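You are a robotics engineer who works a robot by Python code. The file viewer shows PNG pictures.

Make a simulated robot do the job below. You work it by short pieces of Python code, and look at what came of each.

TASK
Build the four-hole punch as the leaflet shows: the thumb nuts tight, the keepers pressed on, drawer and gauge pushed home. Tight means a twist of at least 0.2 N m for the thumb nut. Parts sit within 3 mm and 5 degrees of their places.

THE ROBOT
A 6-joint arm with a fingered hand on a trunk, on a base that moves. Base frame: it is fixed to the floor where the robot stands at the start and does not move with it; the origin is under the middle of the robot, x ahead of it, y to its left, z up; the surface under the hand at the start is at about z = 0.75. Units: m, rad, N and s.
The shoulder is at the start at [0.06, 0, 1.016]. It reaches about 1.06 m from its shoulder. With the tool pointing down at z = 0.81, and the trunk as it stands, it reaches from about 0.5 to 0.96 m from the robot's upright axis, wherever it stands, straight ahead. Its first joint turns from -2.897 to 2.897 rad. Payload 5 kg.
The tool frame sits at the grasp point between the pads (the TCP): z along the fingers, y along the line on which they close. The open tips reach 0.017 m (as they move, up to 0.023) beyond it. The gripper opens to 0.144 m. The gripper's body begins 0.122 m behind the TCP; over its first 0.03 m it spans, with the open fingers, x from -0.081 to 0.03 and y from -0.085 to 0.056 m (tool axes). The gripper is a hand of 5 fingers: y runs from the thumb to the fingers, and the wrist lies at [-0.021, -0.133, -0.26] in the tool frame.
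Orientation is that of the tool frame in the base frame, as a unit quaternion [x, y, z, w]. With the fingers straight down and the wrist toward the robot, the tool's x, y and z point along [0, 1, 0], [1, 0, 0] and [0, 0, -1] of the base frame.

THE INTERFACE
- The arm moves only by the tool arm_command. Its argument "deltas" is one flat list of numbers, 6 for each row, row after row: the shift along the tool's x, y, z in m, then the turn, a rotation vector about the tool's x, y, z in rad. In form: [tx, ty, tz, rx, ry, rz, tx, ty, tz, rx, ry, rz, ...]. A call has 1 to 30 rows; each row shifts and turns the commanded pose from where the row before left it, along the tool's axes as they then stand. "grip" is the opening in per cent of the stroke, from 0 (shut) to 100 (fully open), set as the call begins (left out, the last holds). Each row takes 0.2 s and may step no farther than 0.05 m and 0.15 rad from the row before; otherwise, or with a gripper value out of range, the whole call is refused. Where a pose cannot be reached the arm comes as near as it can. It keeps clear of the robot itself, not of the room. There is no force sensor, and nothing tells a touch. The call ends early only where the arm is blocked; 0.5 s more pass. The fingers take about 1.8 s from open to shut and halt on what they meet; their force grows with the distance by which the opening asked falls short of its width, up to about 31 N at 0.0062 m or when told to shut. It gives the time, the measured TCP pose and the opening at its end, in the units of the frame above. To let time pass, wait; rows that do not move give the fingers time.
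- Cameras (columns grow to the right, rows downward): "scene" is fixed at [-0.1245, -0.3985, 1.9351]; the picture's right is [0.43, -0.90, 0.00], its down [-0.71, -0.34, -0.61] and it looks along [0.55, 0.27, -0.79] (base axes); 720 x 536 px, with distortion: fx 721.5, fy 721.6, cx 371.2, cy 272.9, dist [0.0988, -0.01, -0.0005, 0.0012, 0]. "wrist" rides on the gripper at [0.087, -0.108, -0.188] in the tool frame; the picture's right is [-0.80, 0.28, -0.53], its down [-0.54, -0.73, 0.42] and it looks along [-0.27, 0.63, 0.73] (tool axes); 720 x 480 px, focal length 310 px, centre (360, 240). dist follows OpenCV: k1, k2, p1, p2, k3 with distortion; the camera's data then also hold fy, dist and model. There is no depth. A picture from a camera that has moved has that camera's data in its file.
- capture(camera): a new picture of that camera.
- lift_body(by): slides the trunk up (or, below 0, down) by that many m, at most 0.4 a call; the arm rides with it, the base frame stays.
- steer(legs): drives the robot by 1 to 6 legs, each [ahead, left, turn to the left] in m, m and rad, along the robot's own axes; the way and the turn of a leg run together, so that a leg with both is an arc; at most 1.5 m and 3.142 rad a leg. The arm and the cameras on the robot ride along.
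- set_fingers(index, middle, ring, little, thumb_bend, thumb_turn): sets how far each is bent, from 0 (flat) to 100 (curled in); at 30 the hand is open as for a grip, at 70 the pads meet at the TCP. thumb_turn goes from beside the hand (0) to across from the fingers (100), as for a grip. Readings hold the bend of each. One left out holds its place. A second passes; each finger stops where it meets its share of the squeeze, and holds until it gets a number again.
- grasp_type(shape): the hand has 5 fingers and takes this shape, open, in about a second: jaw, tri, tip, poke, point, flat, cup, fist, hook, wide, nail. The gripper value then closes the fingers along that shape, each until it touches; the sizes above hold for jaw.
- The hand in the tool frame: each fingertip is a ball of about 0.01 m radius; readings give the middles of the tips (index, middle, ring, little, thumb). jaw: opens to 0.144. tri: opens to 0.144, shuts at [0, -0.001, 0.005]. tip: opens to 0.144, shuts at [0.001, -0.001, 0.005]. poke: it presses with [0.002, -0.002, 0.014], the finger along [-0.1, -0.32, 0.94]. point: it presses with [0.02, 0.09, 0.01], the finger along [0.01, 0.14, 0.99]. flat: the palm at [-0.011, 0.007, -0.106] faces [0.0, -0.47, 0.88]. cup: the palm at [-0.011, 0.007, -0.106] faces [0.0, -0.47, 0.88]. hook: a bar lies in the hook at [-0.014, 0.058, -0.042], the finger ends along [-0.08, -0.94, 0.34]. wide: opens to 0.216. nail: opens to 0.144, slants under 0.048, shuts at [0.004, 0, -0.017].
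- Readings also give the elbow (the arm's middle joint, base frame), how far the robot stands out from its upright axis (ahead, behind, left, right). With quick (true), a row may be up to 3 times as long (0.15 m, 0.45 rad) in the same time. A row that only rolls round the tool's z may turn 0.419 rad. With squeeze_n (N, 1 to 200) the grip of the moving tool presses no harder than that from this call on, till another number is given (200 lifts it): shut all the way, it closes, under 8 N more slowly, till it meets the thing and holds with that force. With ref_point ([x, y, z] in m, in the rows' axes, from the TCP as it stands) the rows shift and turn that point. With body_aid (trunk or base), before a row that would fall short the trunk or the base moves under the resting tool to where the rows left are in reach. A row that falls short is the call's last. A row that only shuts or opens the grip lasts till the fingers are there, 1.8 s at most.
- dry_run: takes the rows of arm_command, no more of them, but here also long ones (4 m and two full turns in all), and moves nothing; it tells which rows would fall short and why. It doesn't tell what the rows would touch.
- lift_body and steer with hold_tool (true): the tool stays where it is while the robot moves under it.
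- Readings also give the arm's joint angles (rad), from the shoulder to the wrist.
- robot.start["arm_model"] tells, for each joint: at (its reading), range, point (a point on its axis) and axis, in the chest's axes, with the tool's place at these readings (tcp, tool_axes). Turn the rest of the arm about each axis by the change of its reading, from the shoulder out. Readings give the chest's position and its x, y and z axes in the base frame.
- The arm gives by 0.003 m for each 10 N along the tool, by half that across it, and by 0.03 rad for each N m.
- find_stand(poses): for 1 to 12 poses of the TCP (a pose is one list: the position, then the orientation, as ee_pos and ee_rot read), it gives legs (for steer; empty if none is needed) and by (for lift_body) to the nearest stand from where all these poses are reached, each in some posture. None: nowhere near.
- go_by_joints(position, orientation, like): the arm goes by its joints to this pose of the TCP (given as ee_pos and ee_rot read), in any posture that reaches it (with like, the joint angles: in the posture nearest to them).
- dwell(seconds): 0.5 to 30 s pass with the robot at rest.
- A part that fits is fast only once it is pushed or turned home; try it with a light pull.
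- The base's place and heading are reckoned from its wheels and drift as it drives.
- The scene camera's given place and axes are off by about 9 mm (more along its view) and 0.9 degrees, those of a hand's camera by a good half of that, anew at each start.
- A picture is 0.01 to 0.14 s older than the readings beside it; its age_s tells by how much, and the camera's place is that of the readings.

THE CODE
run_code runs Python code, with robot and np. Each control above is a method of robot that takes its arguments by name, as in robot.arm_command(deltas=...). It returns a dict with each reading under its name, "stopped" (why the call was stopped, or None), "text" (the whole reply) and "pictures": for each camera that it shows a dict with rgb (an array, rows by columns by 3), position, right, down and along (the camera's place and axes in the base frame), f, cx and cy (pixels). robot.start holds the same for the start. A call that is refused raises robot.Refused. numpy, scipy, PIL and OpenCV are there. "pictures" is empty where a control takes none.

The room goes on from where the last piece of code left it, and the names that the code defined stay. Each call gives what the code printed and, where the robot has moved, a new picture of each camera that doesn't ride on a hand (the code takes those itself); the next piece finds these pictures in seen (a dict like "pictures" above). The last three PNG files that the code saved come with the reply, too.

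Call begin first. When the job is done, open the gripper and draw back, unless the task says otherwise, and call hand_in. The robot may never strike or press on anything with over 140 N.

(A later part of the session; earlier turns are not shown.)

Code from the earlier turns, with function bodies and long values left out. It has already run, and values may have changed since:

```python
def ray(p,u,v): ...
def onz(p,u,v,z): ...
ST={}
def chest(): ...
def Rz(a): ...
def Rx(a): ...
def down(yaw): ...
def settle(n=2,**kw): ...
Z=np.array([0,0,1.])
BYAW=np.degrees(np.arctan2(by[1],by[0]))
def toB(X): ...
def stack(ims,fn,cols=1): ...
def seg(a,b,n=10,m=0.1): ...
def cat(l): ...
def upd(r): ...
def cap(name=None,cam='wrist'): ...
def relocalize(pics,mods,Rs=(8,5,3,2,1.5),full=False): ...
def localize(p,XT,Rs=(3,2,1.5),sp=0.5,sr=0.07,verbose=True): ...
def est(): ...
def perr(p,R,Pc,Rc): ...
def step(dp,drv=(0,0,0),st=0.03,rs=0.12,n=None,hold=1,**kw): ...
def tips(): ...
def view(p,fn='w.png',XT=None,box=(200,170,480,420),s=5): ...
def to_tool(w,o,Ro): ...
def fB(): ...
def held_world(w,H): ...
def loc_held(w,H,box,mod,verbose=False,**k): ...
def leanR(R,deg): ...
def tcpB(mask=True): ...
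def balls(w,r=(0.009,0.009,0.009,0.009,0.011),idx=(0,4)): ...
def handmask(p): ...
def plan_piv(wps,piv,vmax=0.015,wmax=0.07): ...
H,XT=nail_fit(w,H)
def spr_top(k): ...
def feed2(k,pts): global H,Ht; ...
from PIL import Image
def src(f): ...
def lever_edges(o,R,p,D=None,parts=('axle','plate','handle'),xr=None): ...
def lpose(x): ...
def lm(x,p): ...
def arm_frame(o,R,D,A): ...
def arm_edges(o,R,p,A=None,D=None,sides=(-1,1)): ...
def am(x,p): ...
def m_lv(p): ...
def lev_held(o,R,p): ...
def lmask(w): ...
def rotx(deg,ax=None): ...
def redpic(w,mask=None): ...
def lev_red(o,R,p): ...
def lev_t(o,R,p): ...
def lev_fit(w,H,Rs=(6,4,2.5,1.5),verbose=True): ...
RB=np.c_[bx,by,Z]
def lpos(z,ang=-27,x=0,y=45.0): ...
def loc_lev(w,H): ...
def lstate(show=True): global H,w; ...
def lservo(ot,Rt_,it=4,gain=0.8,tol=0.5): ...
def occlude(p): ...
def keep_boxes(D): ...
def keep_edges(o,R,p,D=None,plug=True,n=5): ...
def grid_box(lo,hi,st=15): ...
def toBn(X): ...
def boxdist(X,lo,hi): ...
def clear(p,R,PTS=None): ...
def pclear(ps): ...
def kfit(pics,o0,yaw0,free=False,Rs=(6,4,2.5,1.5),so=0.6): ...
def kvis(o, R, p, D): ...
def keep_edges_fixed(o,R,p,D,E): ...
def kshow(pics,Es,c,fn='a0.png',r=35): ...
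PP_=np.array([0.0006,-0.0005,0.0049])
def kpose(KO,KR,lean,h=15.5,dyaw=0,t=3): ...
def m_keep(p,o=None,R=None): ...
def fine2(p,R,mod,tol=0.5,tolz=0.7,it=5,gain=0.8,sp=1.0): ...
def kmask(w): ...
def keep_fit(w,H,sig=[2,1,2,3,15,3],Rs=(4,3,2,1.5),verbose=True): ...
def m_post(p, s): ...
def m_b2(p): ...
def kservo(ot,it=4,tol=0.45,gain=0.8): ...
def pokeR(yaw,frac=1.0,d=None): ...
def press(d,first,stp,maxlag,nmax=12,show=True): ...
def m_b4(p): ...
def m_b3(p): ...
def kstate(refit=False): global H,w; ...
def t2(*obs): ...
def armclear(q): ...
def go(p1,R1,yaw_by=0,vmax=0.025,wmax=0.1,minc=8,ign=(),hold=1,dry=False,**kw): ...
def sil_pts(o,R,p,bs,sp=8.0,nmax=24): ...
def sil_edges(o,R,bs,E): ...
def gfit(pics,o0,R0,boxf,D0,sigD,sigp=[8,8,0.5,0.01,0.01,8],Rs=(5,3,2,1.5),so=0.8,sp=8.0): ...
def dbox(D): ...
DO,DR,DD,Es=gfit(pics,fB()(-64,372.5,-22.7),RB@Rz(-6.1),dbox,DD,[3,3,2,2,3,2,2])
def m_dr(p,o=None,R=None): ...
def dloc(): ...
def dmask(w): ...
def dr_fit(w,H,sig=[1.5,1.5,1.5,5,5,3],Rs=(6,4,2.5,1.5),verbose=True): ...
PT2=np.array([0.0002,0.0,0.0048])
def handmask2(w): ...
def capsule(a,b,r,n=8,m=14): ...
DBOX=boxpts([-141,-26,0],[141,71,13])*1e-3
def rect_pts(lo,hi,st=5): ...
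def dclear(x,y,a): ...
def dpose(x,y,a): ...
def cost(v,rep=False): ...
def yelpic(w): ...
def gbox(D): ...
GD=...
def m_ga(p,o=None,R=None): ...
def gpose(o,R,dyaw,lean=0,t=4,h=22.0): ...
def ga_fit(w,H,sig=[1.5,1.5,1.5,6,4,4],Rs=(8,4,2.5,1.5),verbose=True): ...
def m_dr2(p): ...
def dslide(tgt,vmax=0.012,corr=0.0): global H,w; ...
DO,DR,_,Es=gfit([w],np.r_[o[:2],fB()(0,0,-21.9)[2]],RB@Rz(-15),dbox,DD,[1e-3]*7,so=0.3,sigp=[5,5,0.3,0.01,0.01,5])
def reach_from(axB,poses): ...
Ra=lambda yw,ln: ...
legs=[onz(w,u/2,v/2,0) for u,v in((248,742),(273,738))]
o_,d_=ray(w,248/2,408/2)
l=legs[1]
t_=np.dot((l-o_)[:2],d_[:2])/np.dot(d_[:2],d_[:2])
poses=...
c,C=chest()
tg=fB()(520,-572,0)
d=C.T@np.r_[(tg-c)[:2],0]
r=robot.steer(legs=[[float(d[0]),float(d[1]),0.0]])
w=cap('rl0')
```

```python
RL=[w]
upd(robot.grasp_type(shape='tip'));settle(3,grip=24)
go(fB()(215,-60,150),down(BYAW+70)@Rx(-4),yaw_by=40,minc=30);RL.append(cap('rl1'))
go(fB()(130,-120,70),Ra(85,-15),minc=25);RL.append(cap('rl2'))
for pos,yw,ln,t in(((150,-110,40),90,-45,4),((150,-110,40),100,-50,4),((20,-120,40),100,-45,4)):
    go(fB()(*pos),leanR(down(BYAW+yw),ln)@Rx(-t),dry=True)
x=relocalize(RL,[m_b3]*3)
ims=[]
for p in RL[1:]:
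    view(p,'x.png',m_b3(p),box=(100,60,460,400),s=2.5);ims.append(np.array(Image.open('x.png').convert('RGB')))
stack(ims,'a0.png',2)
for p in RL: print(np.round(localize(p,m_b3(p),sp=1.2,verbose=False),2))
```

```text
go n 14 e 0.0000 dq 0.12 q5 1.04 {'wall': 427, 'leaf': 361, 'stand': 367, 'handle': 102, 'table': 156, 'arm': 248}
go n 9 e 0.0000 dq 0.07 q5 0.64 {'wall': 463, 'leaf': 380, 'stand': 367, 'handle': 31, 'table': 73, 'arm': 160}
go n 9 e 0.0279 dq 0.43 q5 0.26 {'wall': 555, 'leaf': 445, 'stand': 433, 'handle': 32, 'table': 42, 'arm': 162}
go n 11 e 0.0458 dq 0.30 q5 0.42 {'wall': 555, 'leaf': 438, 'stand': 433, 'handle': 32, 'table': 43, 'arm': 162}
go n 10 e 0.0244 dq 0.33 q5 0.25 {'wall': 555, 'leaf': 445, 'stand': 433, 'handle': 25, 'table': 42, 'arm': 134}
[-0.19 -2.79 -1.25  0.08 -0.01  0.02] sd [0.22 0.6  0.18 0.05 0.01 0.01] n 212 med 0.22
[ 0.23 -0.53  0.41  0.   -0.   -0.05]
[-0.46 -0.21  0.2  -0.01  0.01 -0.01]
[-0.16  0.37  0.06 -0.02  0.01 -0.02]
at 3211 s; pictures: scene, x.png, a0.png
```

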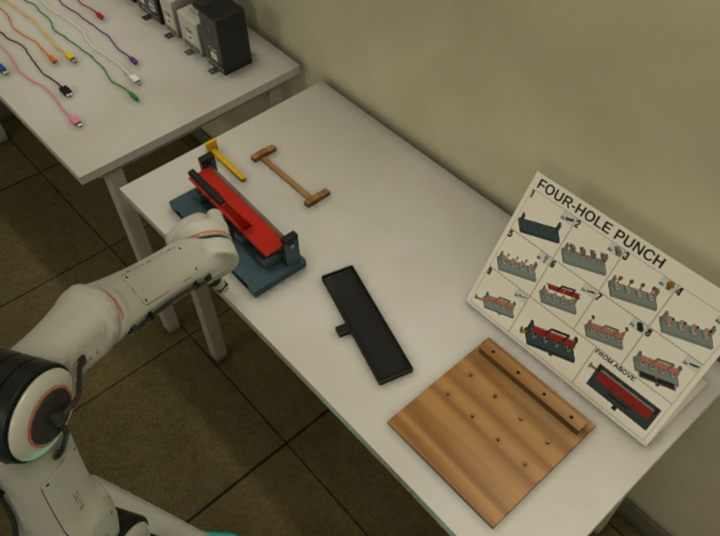

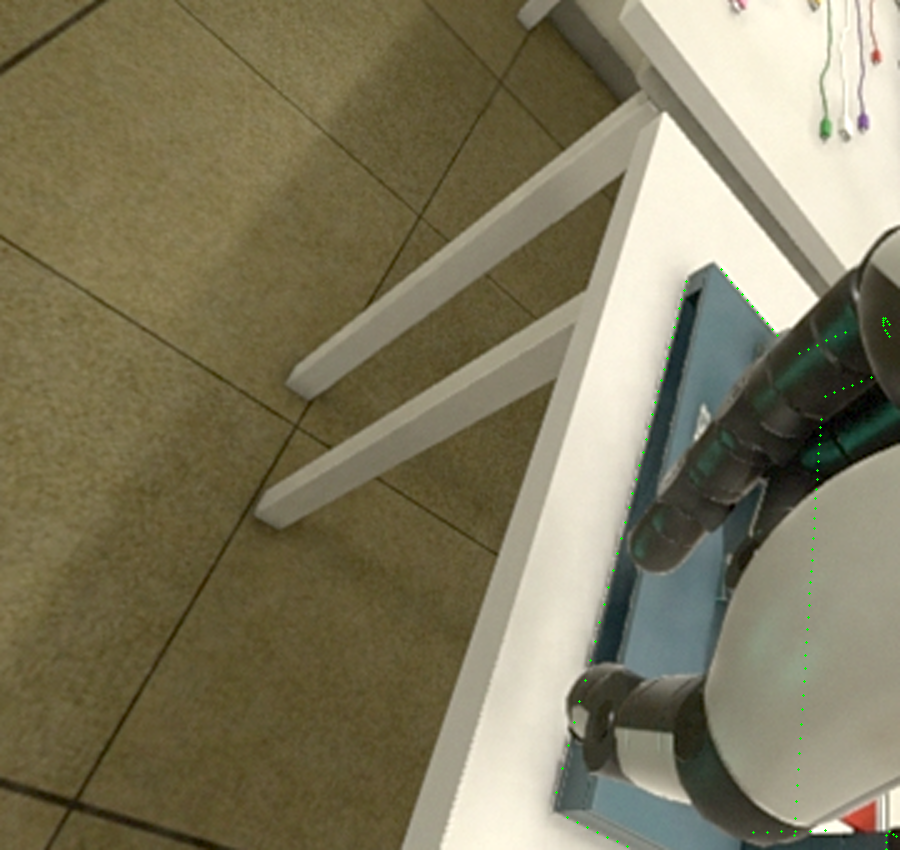

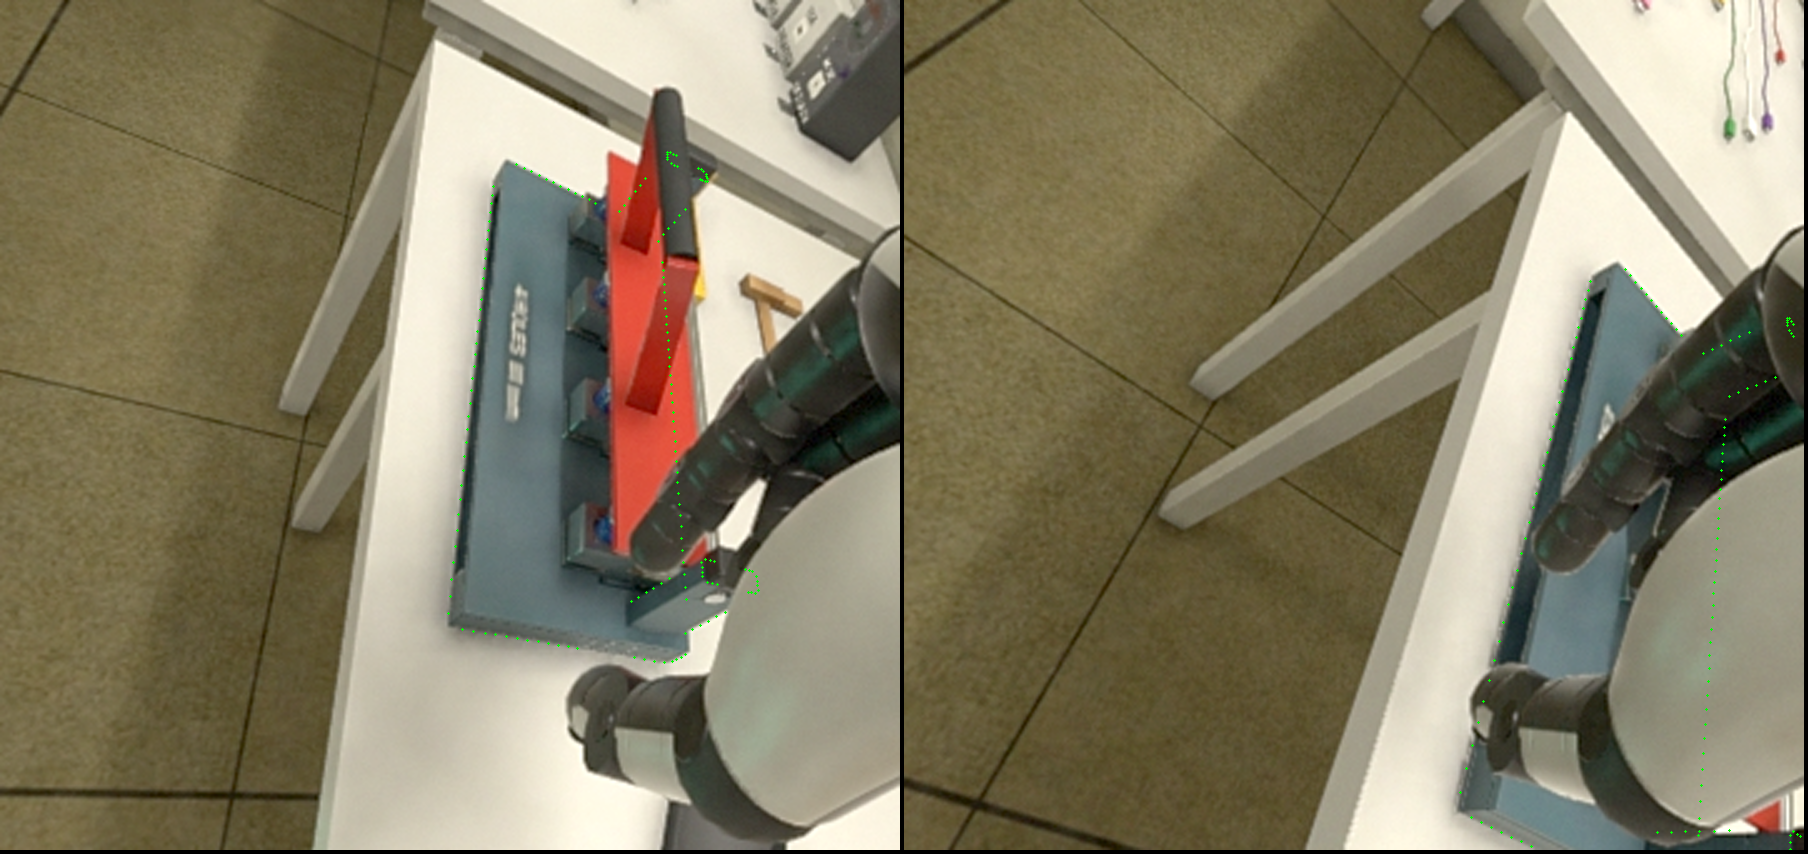

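```python
go(fB()(260,-30,130),down(BYAW+40)@Rx(3),yaw_by=-45,minc=25)
upd(robot.grasp_type(shape='tri'));settle(2,grip=75,squeeze_n=3)
DO[2]=fB()(0,0,-21.9)[2]
Rg=down(np.degrees(np.arctan2(DR[1,1],DR[0,1])))@Rx(-0.5);pg=DO+DR@np.array([0,0.0225+0.001,0.0125])-Rg@PT2
go(pg+[0,0,0.04],Rg,yaw_by=-55,minc=25,wmax=0.06)
step([0,0,-0.025],st=0.01)
w=fine2(pg+[0,0,0.008],Rg,m_dr2,it=2)
step([0,0,-0.007],st=0.004)
w=fine2(pg,Rg,m_dr2,it=2,tol=0.8,tolz=0.5)
HD0=to_tool(w,DO,DR)
settle(2,grip=69,squeeze_n=3);settle(7,grip=0,squeeze_n=3);print(ST['gripper_width'],tips())
w=cap('cur');w['mask']=handmask2(w);H,E=dr_fit(w,HD0)
view(w,'a0.png',E,box=(0,100,560,480),s=2.4)
```

```text
go n 17 e 0.0000 dq 0.10 q5 0.63 {'wall': 425, 'leaf': 319, 'stand': 307, 'handle': 33, 'table': 73, 'arm': 161}
go n 27 e 0.0000 dq 0.12 q5 0.54 {'wall': 377, 'leaf': 191, 'stand': 182, 'handle': 141, 'table': 43, 'arm': 182}
fine2 2 err B [-0.15 -0.68  0.79] [0.21 0.09 0.13] vis-est [-0.9  0.2 -0.6]
fine2 2 err B [0.05 0.31 0.4 ] [-0.17 -0.07  0.1 ] vis-est [-0.3  0.4  0.1]
0.0931 [[12.1, 56.9, 5.7], [-11.4, 56.1, 6.3], [0.2, -58.5, 4.0]]
in hand: shift [-0.3  0.2 -0.4] turn [ 0.78 -0.18 -0.17] w 0.0931 t 3229.7
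at 3230 s; pictures: scene, a0.png
```

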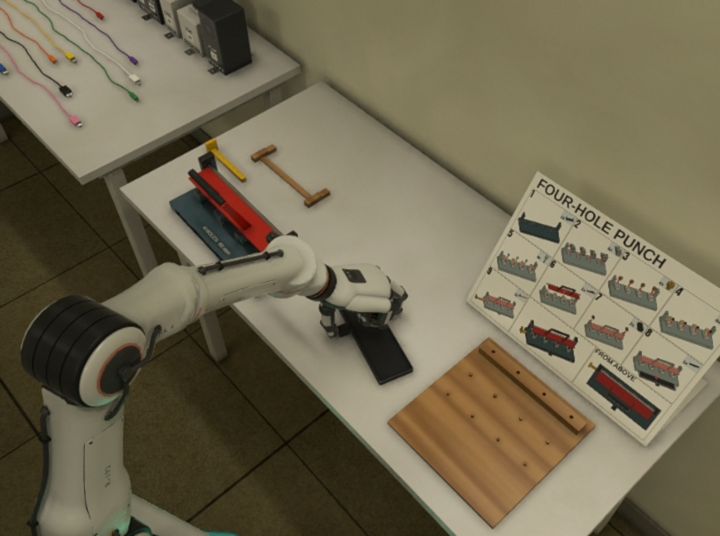

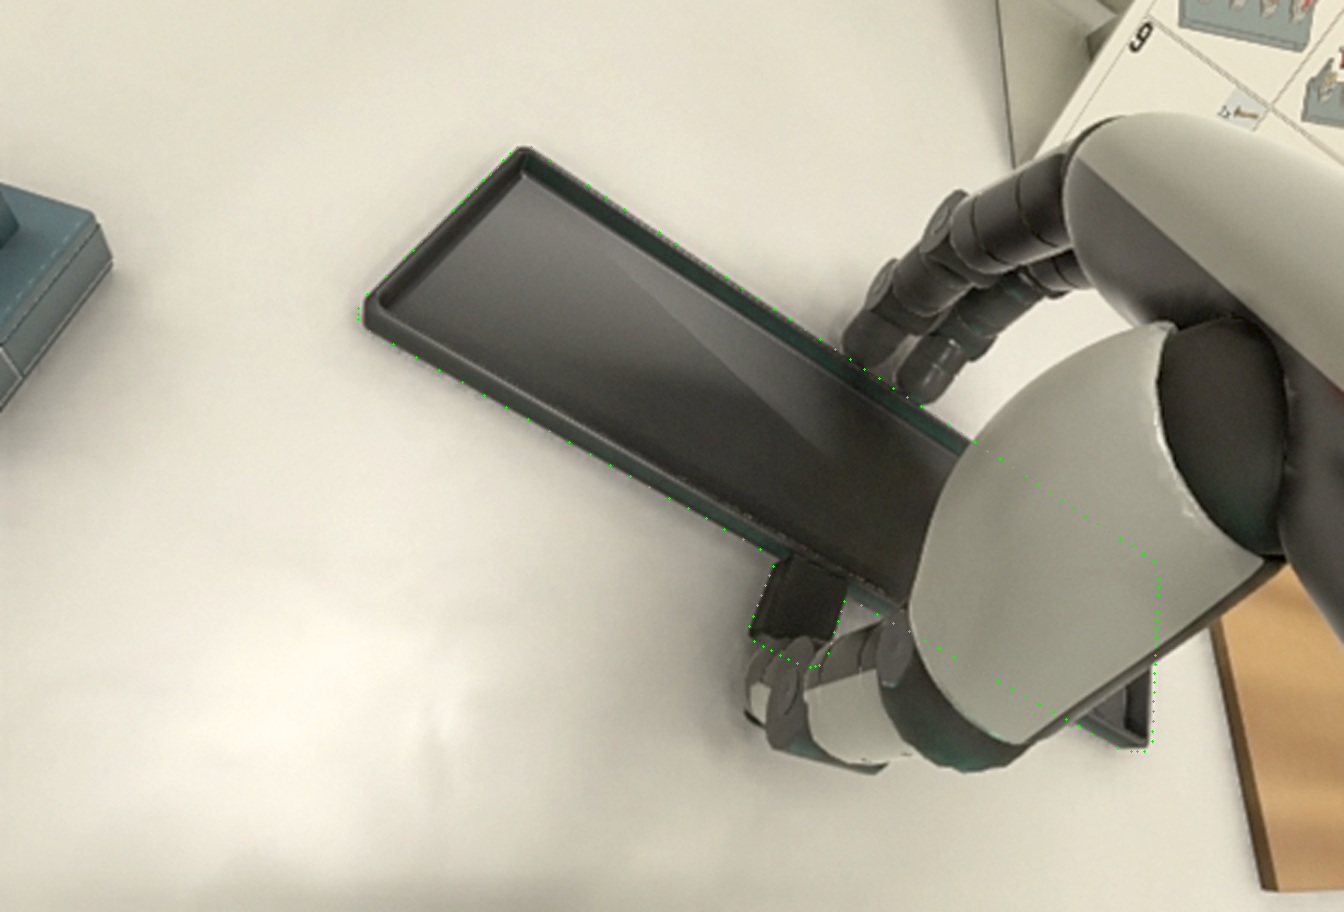

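```python
for tgt in((340,-10,-2),(325,-69,0)):
    E=dslide(tgt,vmax=0.01)
    if ST['gripper_width']<0.085: break
x=loc_held(w,H,DBOX,m_b3,verbose=True,sp=1.2)
o,R=held_world(w,H);print(np.round(toB(o),1))
f=fB();edge=seg(f(-200,-106.4-6.4,-22),f(480,-91,-22),60)
view(w,'a0.png',cat([E,edge,m_b3(w)]),box=(0,60,560,480),s=2.4)
```

```text
n 15 err 0.0000 dq 0.03 minq5 0.38 {'wall': 376, 'leaf': 177, 'stand': 173, 'handle': 139, 'table': 3} {'rests': 195, 'base': 34, 'leaf': 143, 'tray': 40, 'wall': 353}
in hand: shift [-0.2  0.3 -0.6] turn [ 0.82 -0.46 -0.11] w 0.0927 t 3232.8
centre [339.  -10.5 -22.3] [ 0.7 -0.2 -2.5] [[12.1, 56.9, 5.7], [-11.4, 56.1, 6.3], [0.2, -58.5, 4.0]]
n 11 err 0.0000 dq 0.02 minq5 0.38 {'wall': 464, 'leaf': 243, 'stand': 241, 'handle': 166, 'table': 3} {'rests': 215, 'base': 20, 'leaf': 223, 'tray': 59, 'wall': 447}
in hand: shift [-0.3  0.4 -0.4] turn [ 0.64 -0.5  -0.1 ] w 0.0924 t 3235.4
centre [325.  -69.4 -23.1] [ 0.8 -0.2  0.3] [[12.1, 56.9, 5.7], [-12.7, 56.3, 4.3], [0.3, -57.1, 3.6]]
[-0.77 -0.01  1.47  0.02 -0.   -0.08] sd [0.41 0.18 0.59 0.07 0.07 0.06] n 44 med 0.15
[ 325.5 -105.2  -22.2]
at 3235 s; pictures: scene, a0.png
```

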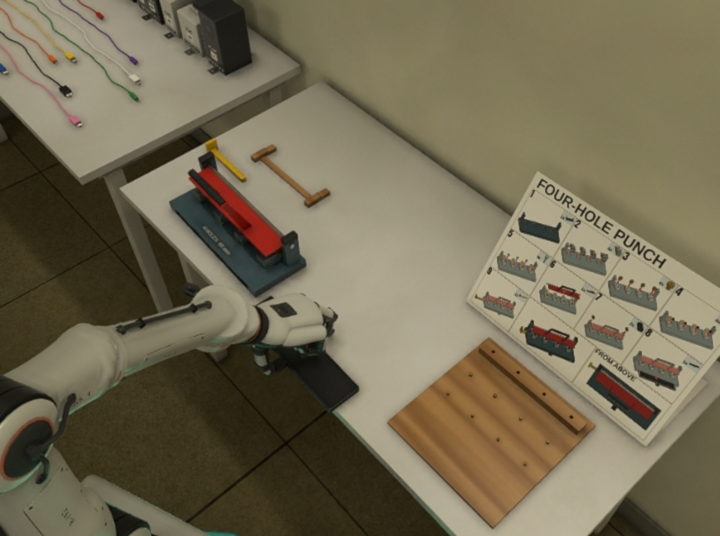

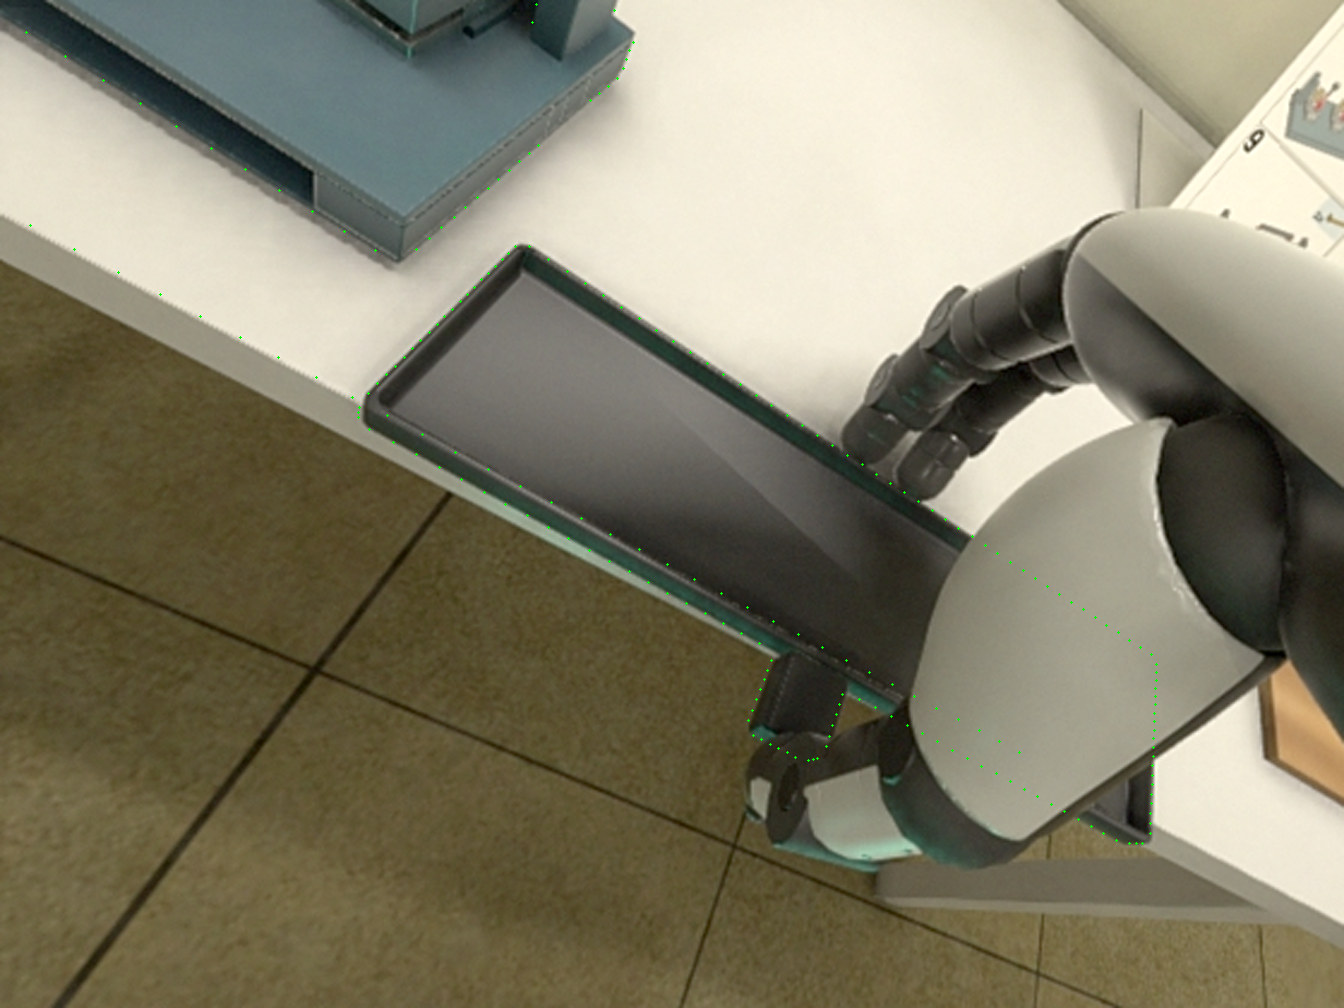

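```python
import inspect
print(DD,GD)
w=cap('cur');Image.fromarray(w['rgb']).resize((1440,960),Image.LANCZOS).save('w.png')
s=cap('sc','scene');Image.fromarray(s['rgb']).resize((1440,1072),Image.LANCZOS).save('s.png')
```

```text
{'hx': 139.12196286611746, 'dy': 69.58158602305551, 'hz': 11.942482847374977, 'tx': 10.327690503167823, 'ty': 24.580376612231984, 't0': 0.6795534721489062, 't1': 11.64682530031288} {'ft': 7.426638246906134, 'fw': 13.586663255096543, 'fh': 32.8051487075748, 'L': 136.9757485624512, 'bw': 6.609713814265907, 'b0': -1.8244041248000294e-06, 'b1': 11.715356637244449}
at 3235 s; pictures: w.png, s.png
```

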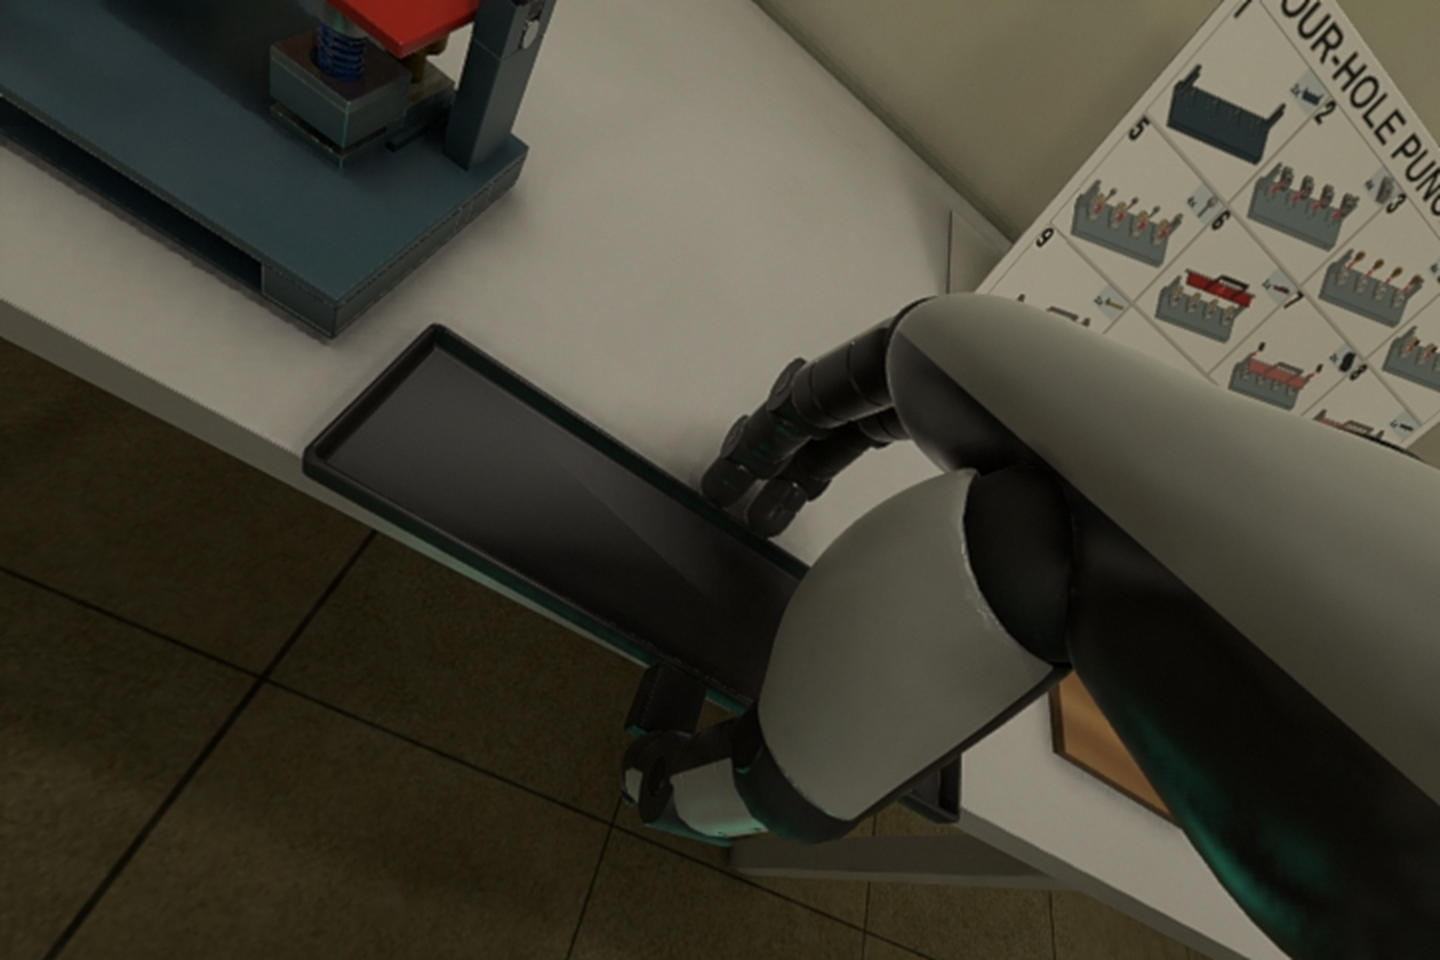

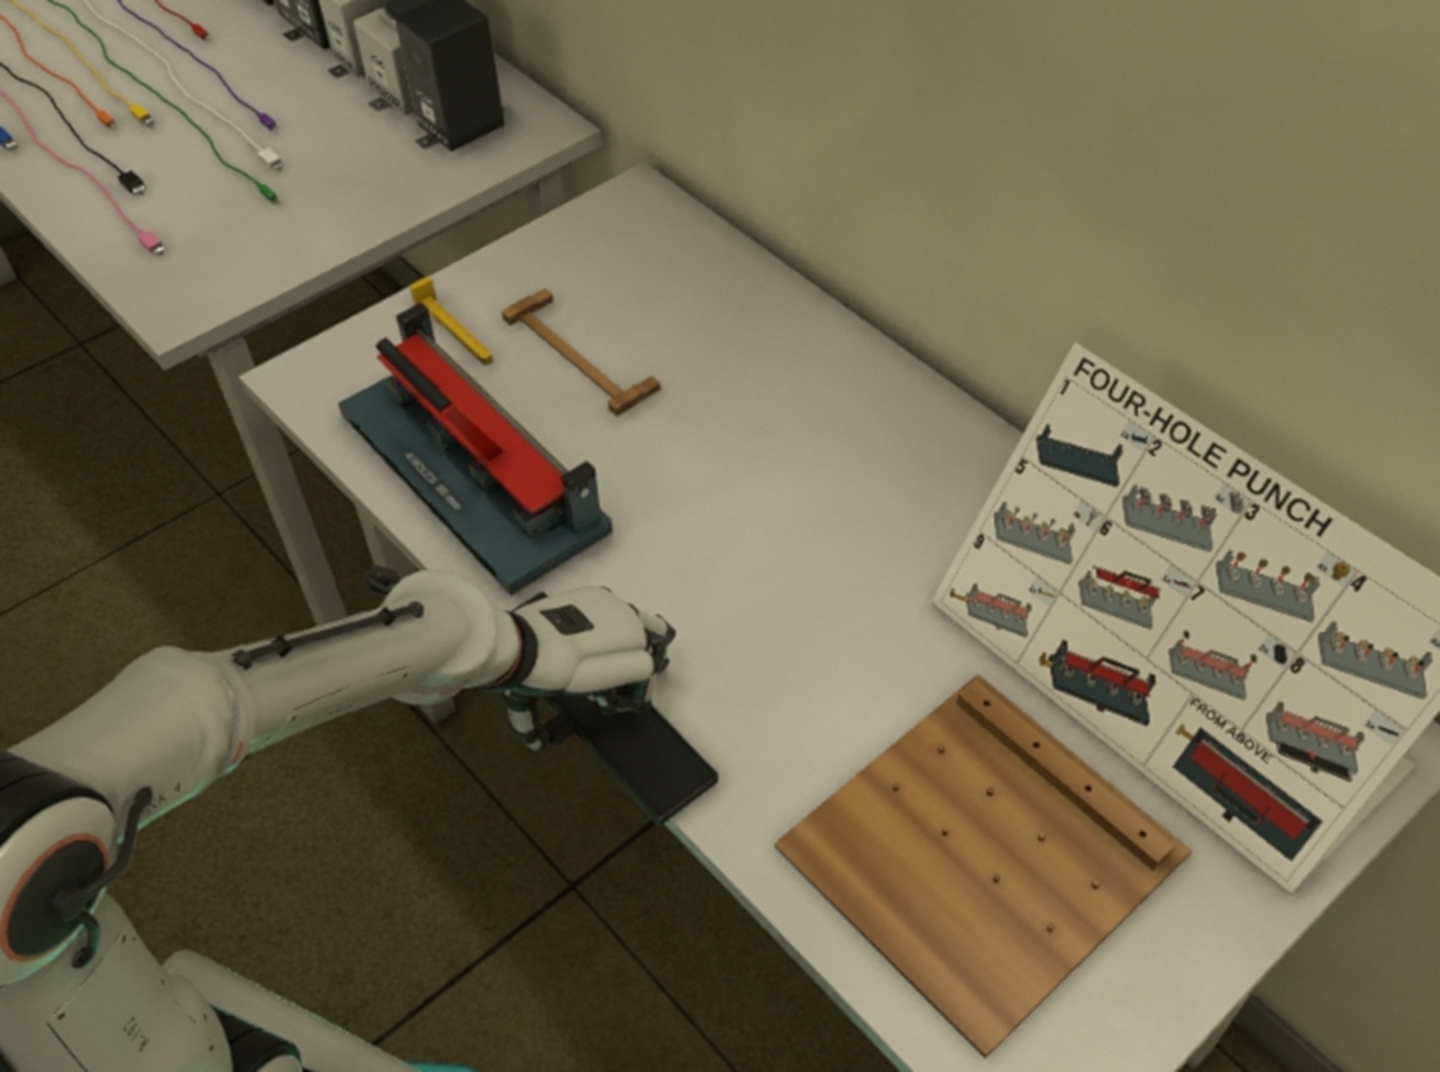

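```python
w=cap('cur');w['mask']=handmask2(w);H,E=dr_fit(w,H);DO,DR=held_world(w,H);print(toB(DO))
settle(3,grip=70);print(tips());settle(2,grip=76);print(tips(),ST['gripper_width'])
p0,R0=est();go(p0+Z*0.05,R0,ign=('table',))
w=cap('d1');w['mask']=handmask2(w)
DO,DR,_,XT=gfit([w],DO,DR,dbox,DD,[0.01]*6,sigp=[3,3,0.5,0.01,0.01,3],so=0.01)
view(w,'w.png',XT[0],box=(100,100,520,460),s=3)
```

```text
in hand: shift [-0.3  0.5 -0.4] turn [ 0.64 -0.47 -0.07] w 0.0924 t 3235.4
[ 325.2342 -104.3953  -23.6966]
[[11.3, 59.7, 6.5], [-12.9, 59.8, 4.7], [-0.7, -62.0, 3.4]]
[[12.1, 65.1, 6.3], [-11.6, 64.3, 4.9], [0.1, -65.5, 3.5]] 0.1084
go n 4 e 0.0000 dq 0.11 q5 0.40 {'wall': 524, 'leaf': 299, 'stand': 296, 'handle': 189, 'table': 2, 'arm': 171}
Traceback (most recent call last):
  File "code300", line 5, in <module>
    DO,DR,_,XT=gfit([w],DO,DR,dbox,DD,[0.01]*6,sigp=[3,3,0.5,0.01,0.01,3],so=0.01)
               ~~~~^^^^^^^^^^^^^^^^^^^^^^^^^^^^^^^^^^^^^^^^^^^^^^^^^^^^^^^^^^^^^^^
  File "code262", line 27, in gfit
    x=efit(md,x,pics,sig=list(sigp)+list(sigD)+[so]*(3*n),Rs=Rr,verbose=False)
  File "code25", line 38, in efit
    s=least_squares(res,x,diff_step=None,max_nfev=20);x=s.x
  File "code25", line 37, in res
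    return np.r_[np.sign(r)*c*np.sqrt(np.log1p((r/c)**2)),(x-x0)/sig]
                                                          ~~~~~~^~~~
ValueError: operands could not be broadcast together with shapes (16,) (15,)
at 3239 s; pictures: scene
```

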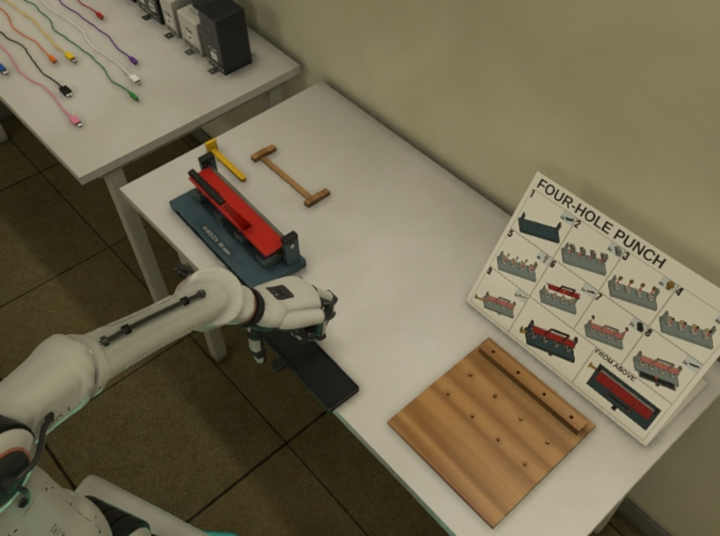

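```python
DO=fB()(325.5,-105.0,-22.2);DR=Rz(0.3)@RB
w=cap('d1');w['mask']=handmask2(w)
DO,DR,_,XT=gfit([w],DO,DR,dbox,DD,[0.01]*7,sigp=[3,3,0.5,0.01,0.01,3],so=0.01)
view(w,'w.png',XT[0],box=(100,100,520,460),s=3)
print(np.round(ST['joint angles'],2),toB(est()[0]))
Rg=Ra(90,-15);print(np.round(RB.T@Rg,2));print(np.round(RB.T@est()[1],2))
pg=DO+DR@np.array([0,-0.0125,0.006])-Rg@PP_
for yb in (90,):
    go(pg+Z*0.07,Rg,yaw_by=yb,dry=True)
```

```text
o [ 324.9 -104.9  -22.2] rot [ 0.   -0.    0.36] {'hx': 139.1, 'dy': 69.6, 'hz': 11.9, 'tx': 10.3, 'ty': 24.6, 't0': 0.7, 't1': 11.6} [0. 0. 0.]
[-0.04 -0.2   0.    2.35 -0.76  0.52  0.81] [324.9202 -82.7282  44.5309]
[[-0.   -1.   -0.07]
 [-0.97 -0.02  0.26]
 [-0.26  0.07 -0.96]]
[[-1.   -0.01 -0.01]
 [-0.01  1.    0.01]
 [ 0.01  0.01 -1.  ]]
go n 29 e 0.0000 dq 0.25 q5 0.37 {'wall': 508, 'leaf': 310, 'stand': 303, 'handle': 195, 'table': 52, 'arm': 213}
at 3239 s; pictures: w.png
```

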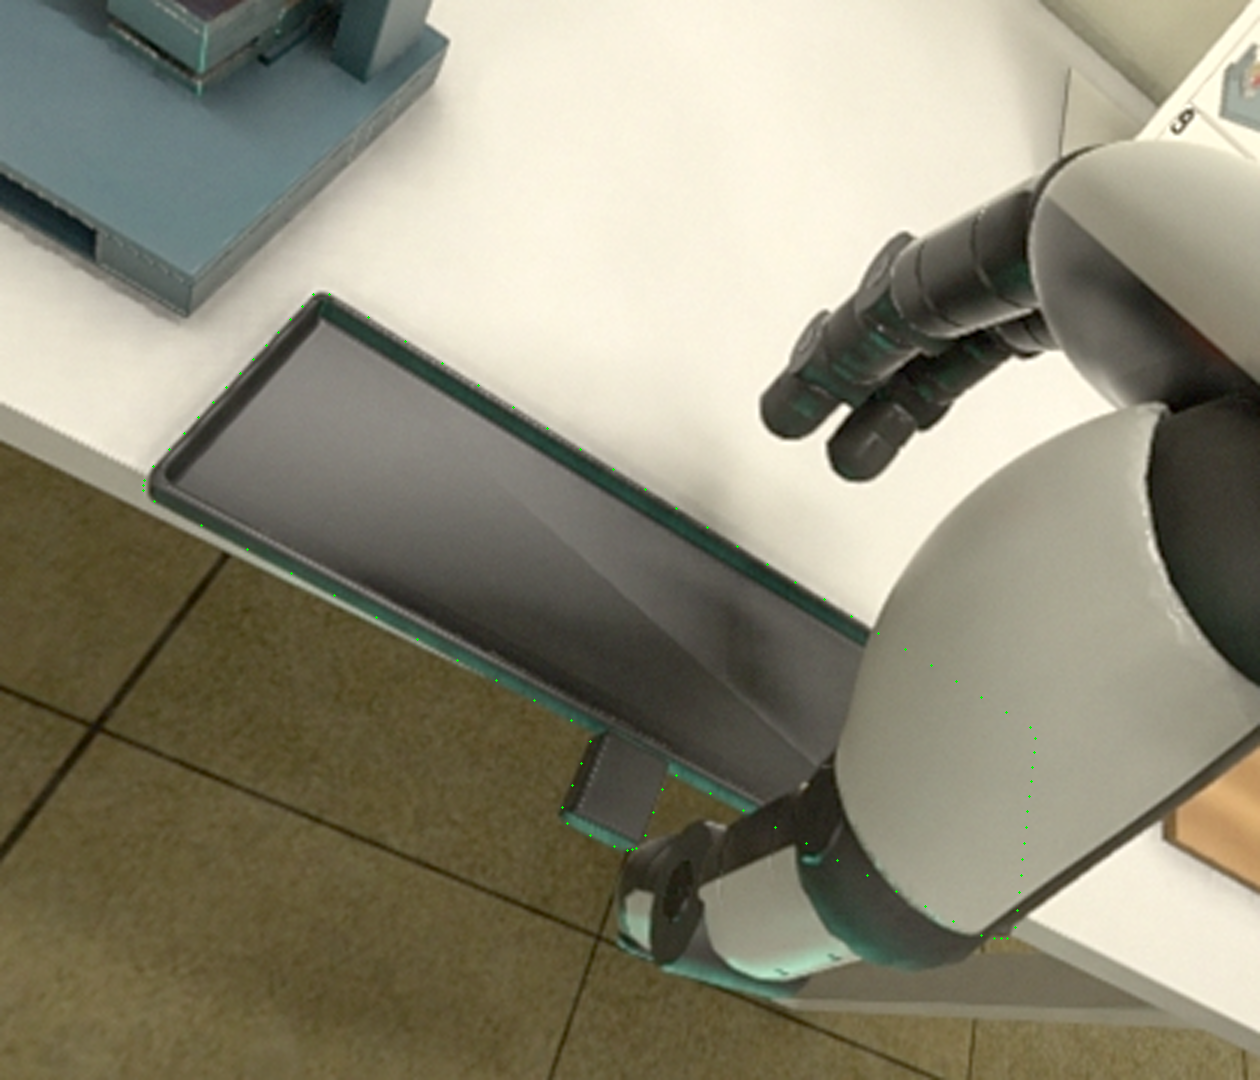

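```python
pg=DO+DR@np.array([0,-0.0135,0.006])-Rg@PP_
go(pg+Z*0.07,Rg,yaw_by=90)
upd(robot.grasp_type(shape='tip'));settle(4,grip=26,squeeze_n=5);print(ST['gripper_width'],(np.array(ST['fingertips'])*1e3).round(1))
go(pg+Z*0.035,Rg,ign=('table',))
w=cap('d2')
print(np.round(ST['joint angles'],2))
E=sil_pts(DO,DR,w,dbox(DD),sp=5);view(w,'w.png',sil_edges(DO,DR,dbox(DD),E),box=(0,0,720,480),s=2)
```

```text
go n 29 e 0.0000 dq 0.25 q5 0.37 {'wall': 509, 'leaf': 310, 'stand': 303, 'handle': 195, 'table': 52, 'arm': 213}
0.0363 [[ -0.6  28.7   6. ]
 [-11.9  -4.6 -67.2]
 [-36.  -10.2 -77.6]
 [-52.2 -10.8 -87.3]
 [ -0.9 -29.9   3.5]]
go n 3 e 0.0000 dq 0.04 q5 1.03 {'wall': 554, 'leaf': 347, 'stand': 338, 'handle': 213, 'table': 27, 'arm': 186}
[ 0.36 -0.08  0.    2.33  0.7   1.04 -2.55]
at 3250 s; pictures: scene, w.png
```

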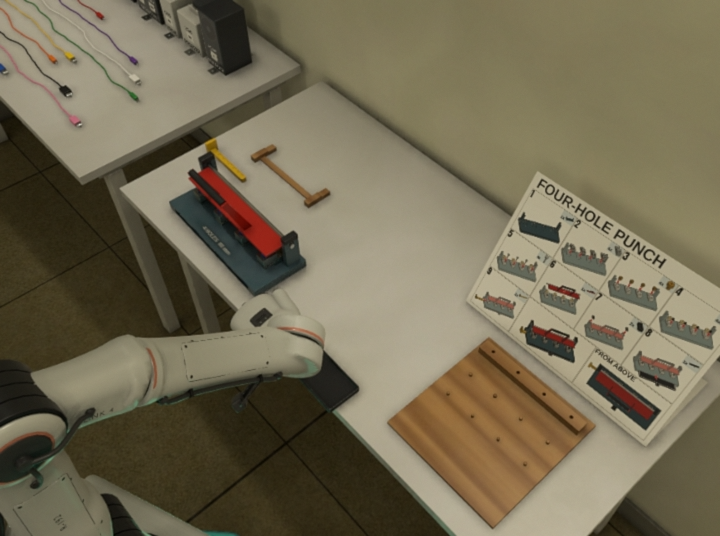

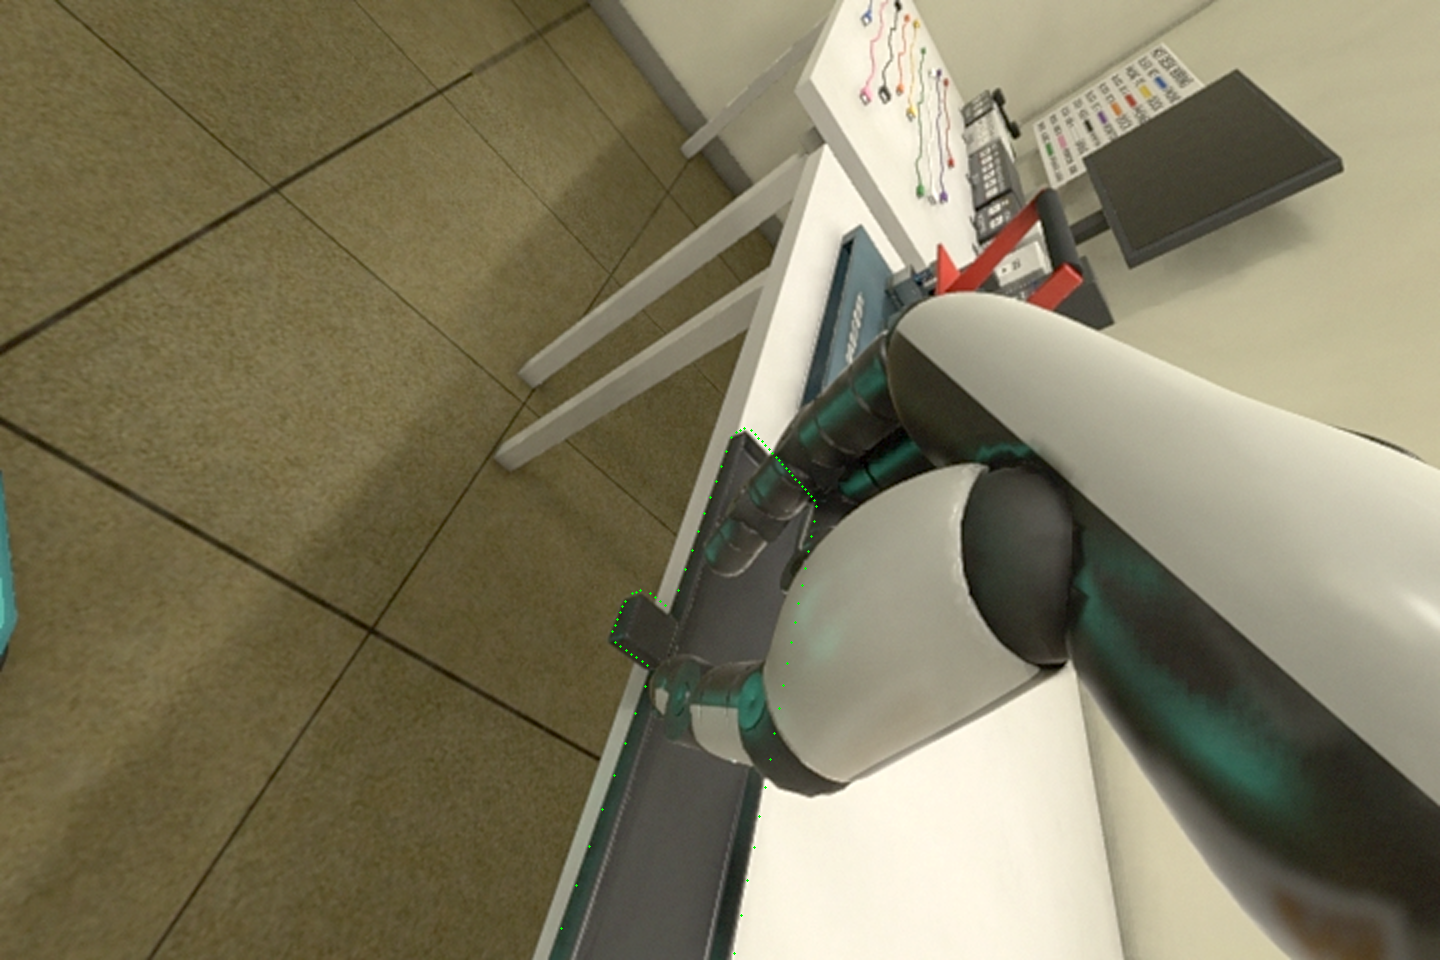

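```python
def m_dr3(p):
    p['mask']=kmask(p);return m_dr(p)
w=fine2(pg+Z*0.020,Rg,m_dr3,tol=0.6,tolz=0.8,it=0)
go(pg+Z*0.020,Rg,ign=('table',))
w=fine2(pg+Z*0.020,Rg,m_dr3,tol=0.6,tolz=0.8,it=3)
E=sil_pts(DO,DR,w,dbox(DD),sp=5);view(w,'w.png',cat([sil_edges(DO,DR,dbox(DD),E),balls(w)]),box=(230,180,470,440),s=5)
```

```text
fine2 0 err B [ 0.18 -1.17 16.84] [0.1  0.13 0.08] vis-est [0.1 1.2 1.8]
go n 2 e 0.0000 dq 0.02 q5 1.01 {'wall': 556, 'leaf': 341, 'stand': 334, 'handle': 214, 'table': 12, 'arm': 171}
fine2 2 err B [0.5  0.09 0.31] [ 0.25 -0.09 -0.43] vis-est [0.  0.6 1.4]
at 3252 s; pictures: scene, w.png
```

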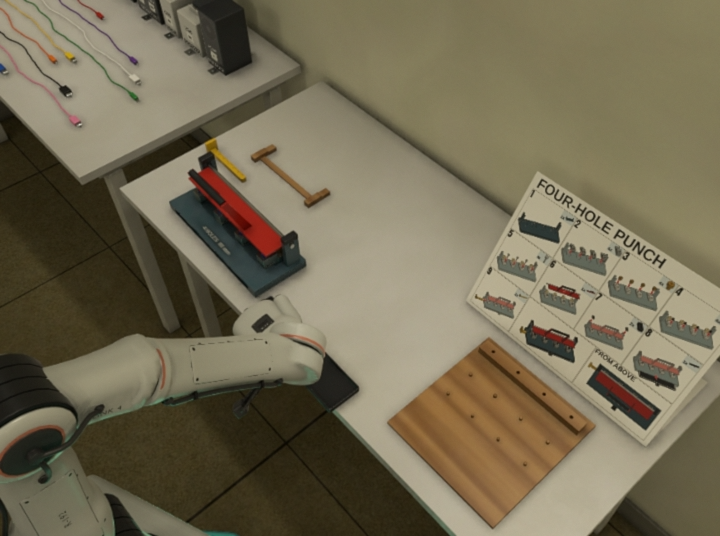

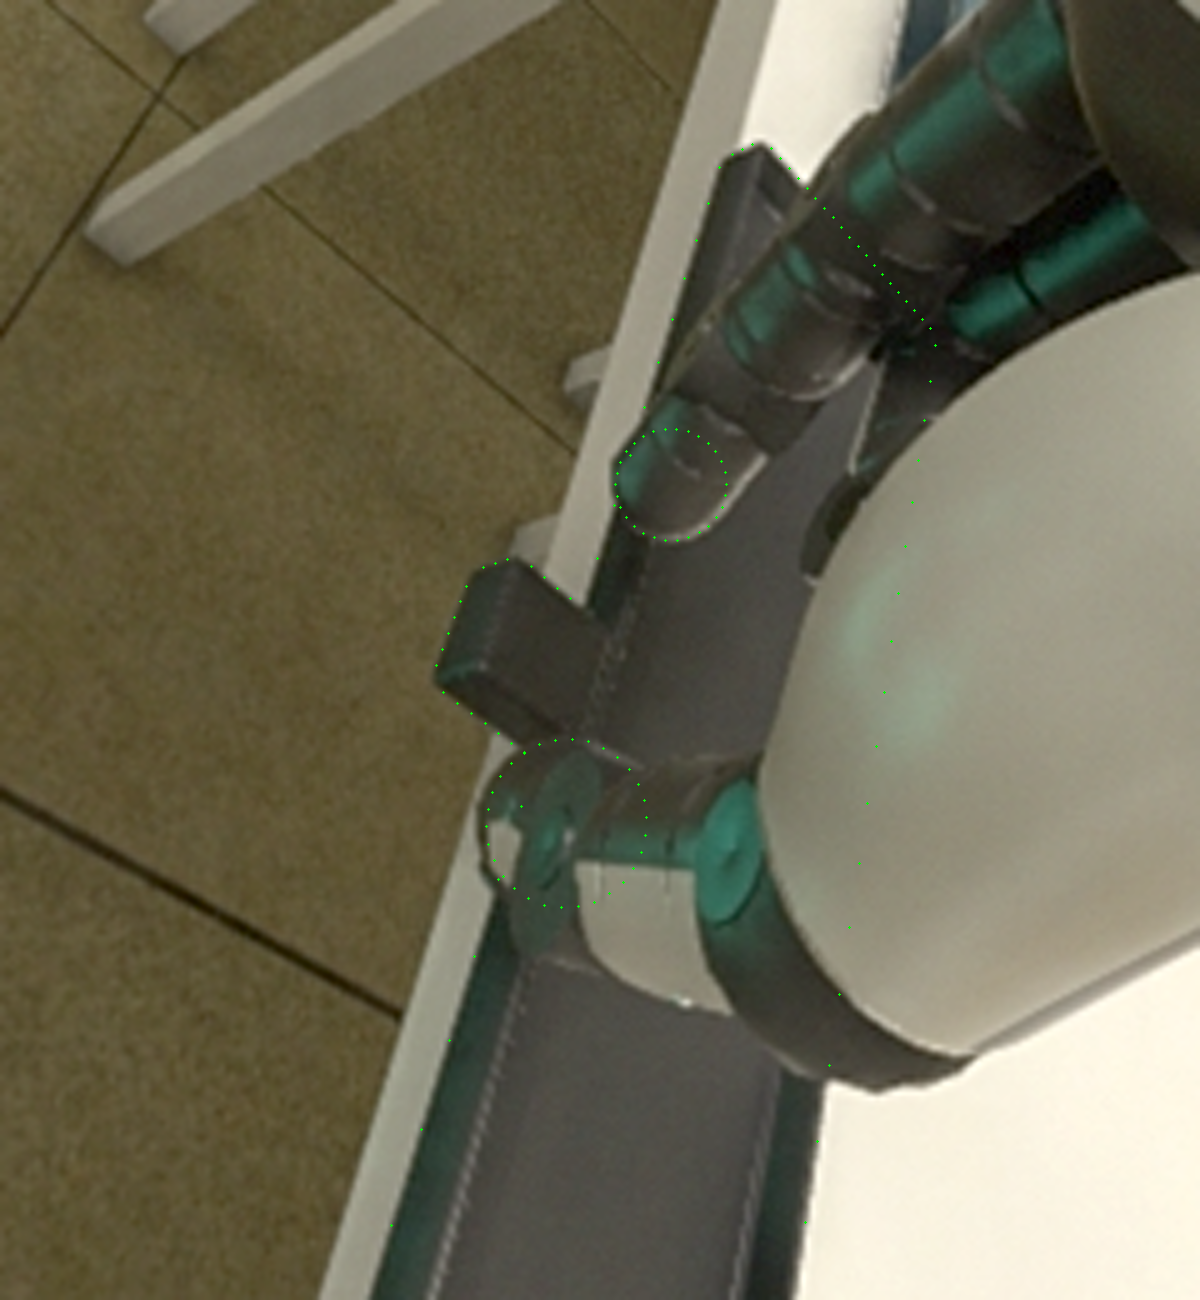

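```python
pg=DO+DR@np.array([0,-0.0155,0.006])-Rg@PP_
dp,dr=perr(pg+Z*0.02,Rg,w['Pt'],w['Rt']);step(dp,dr*0.8,st=0.004)
step(-Z*0.012,st=0.004)
w=cap('cur');x=localize(w,m_dr3(w),sp=1.0,verbose=False,Rs=(4,2.5,1.5));dp,dr=perr(pg,Rg,w['Pt'],w['Rt']);print(np.round(dp@RB*1e3,1),np.round(np.degrees(dr),2),np.round(x,2))
step(dp,dr*0.7,st=0.003)
w=cap('cur');x=localize(w,m_dr3(w),sp=1.0,verbose=False,Rs=(4,2.5,1.5));dp,dr=perr(pg,Rg,w['Pt'],w['Rt']);print(np.round(dp@RB*1e3,1),np.round(np.degrees(dr),2),np.round(x,2),tips())
E=sil_pts(DO,DR,w,dbox(DD),sp=5);view(w,'w.png',cat([sil_edges(DO,DR,dbox(DD),E),balls(w)]),box=(230,180,470,440),s=5)
```

```text
[ 0.1 -0.  -7. ] [ 0.2   0.22 -0.11] [0.07 0.73 1.26 0.04 0.   0.02]
[-0.   0.  -0.4] [ 0.27  0.25 -0.08] [0.32 1.62 1.29 0.04 0.01 0.03] [[-0.6, 28.7, 6.0], [-11.9, -4.6, -67.2], [-0.9, -29.9, 3.5]]
at 3255 s; pictures: scene, w.png
```

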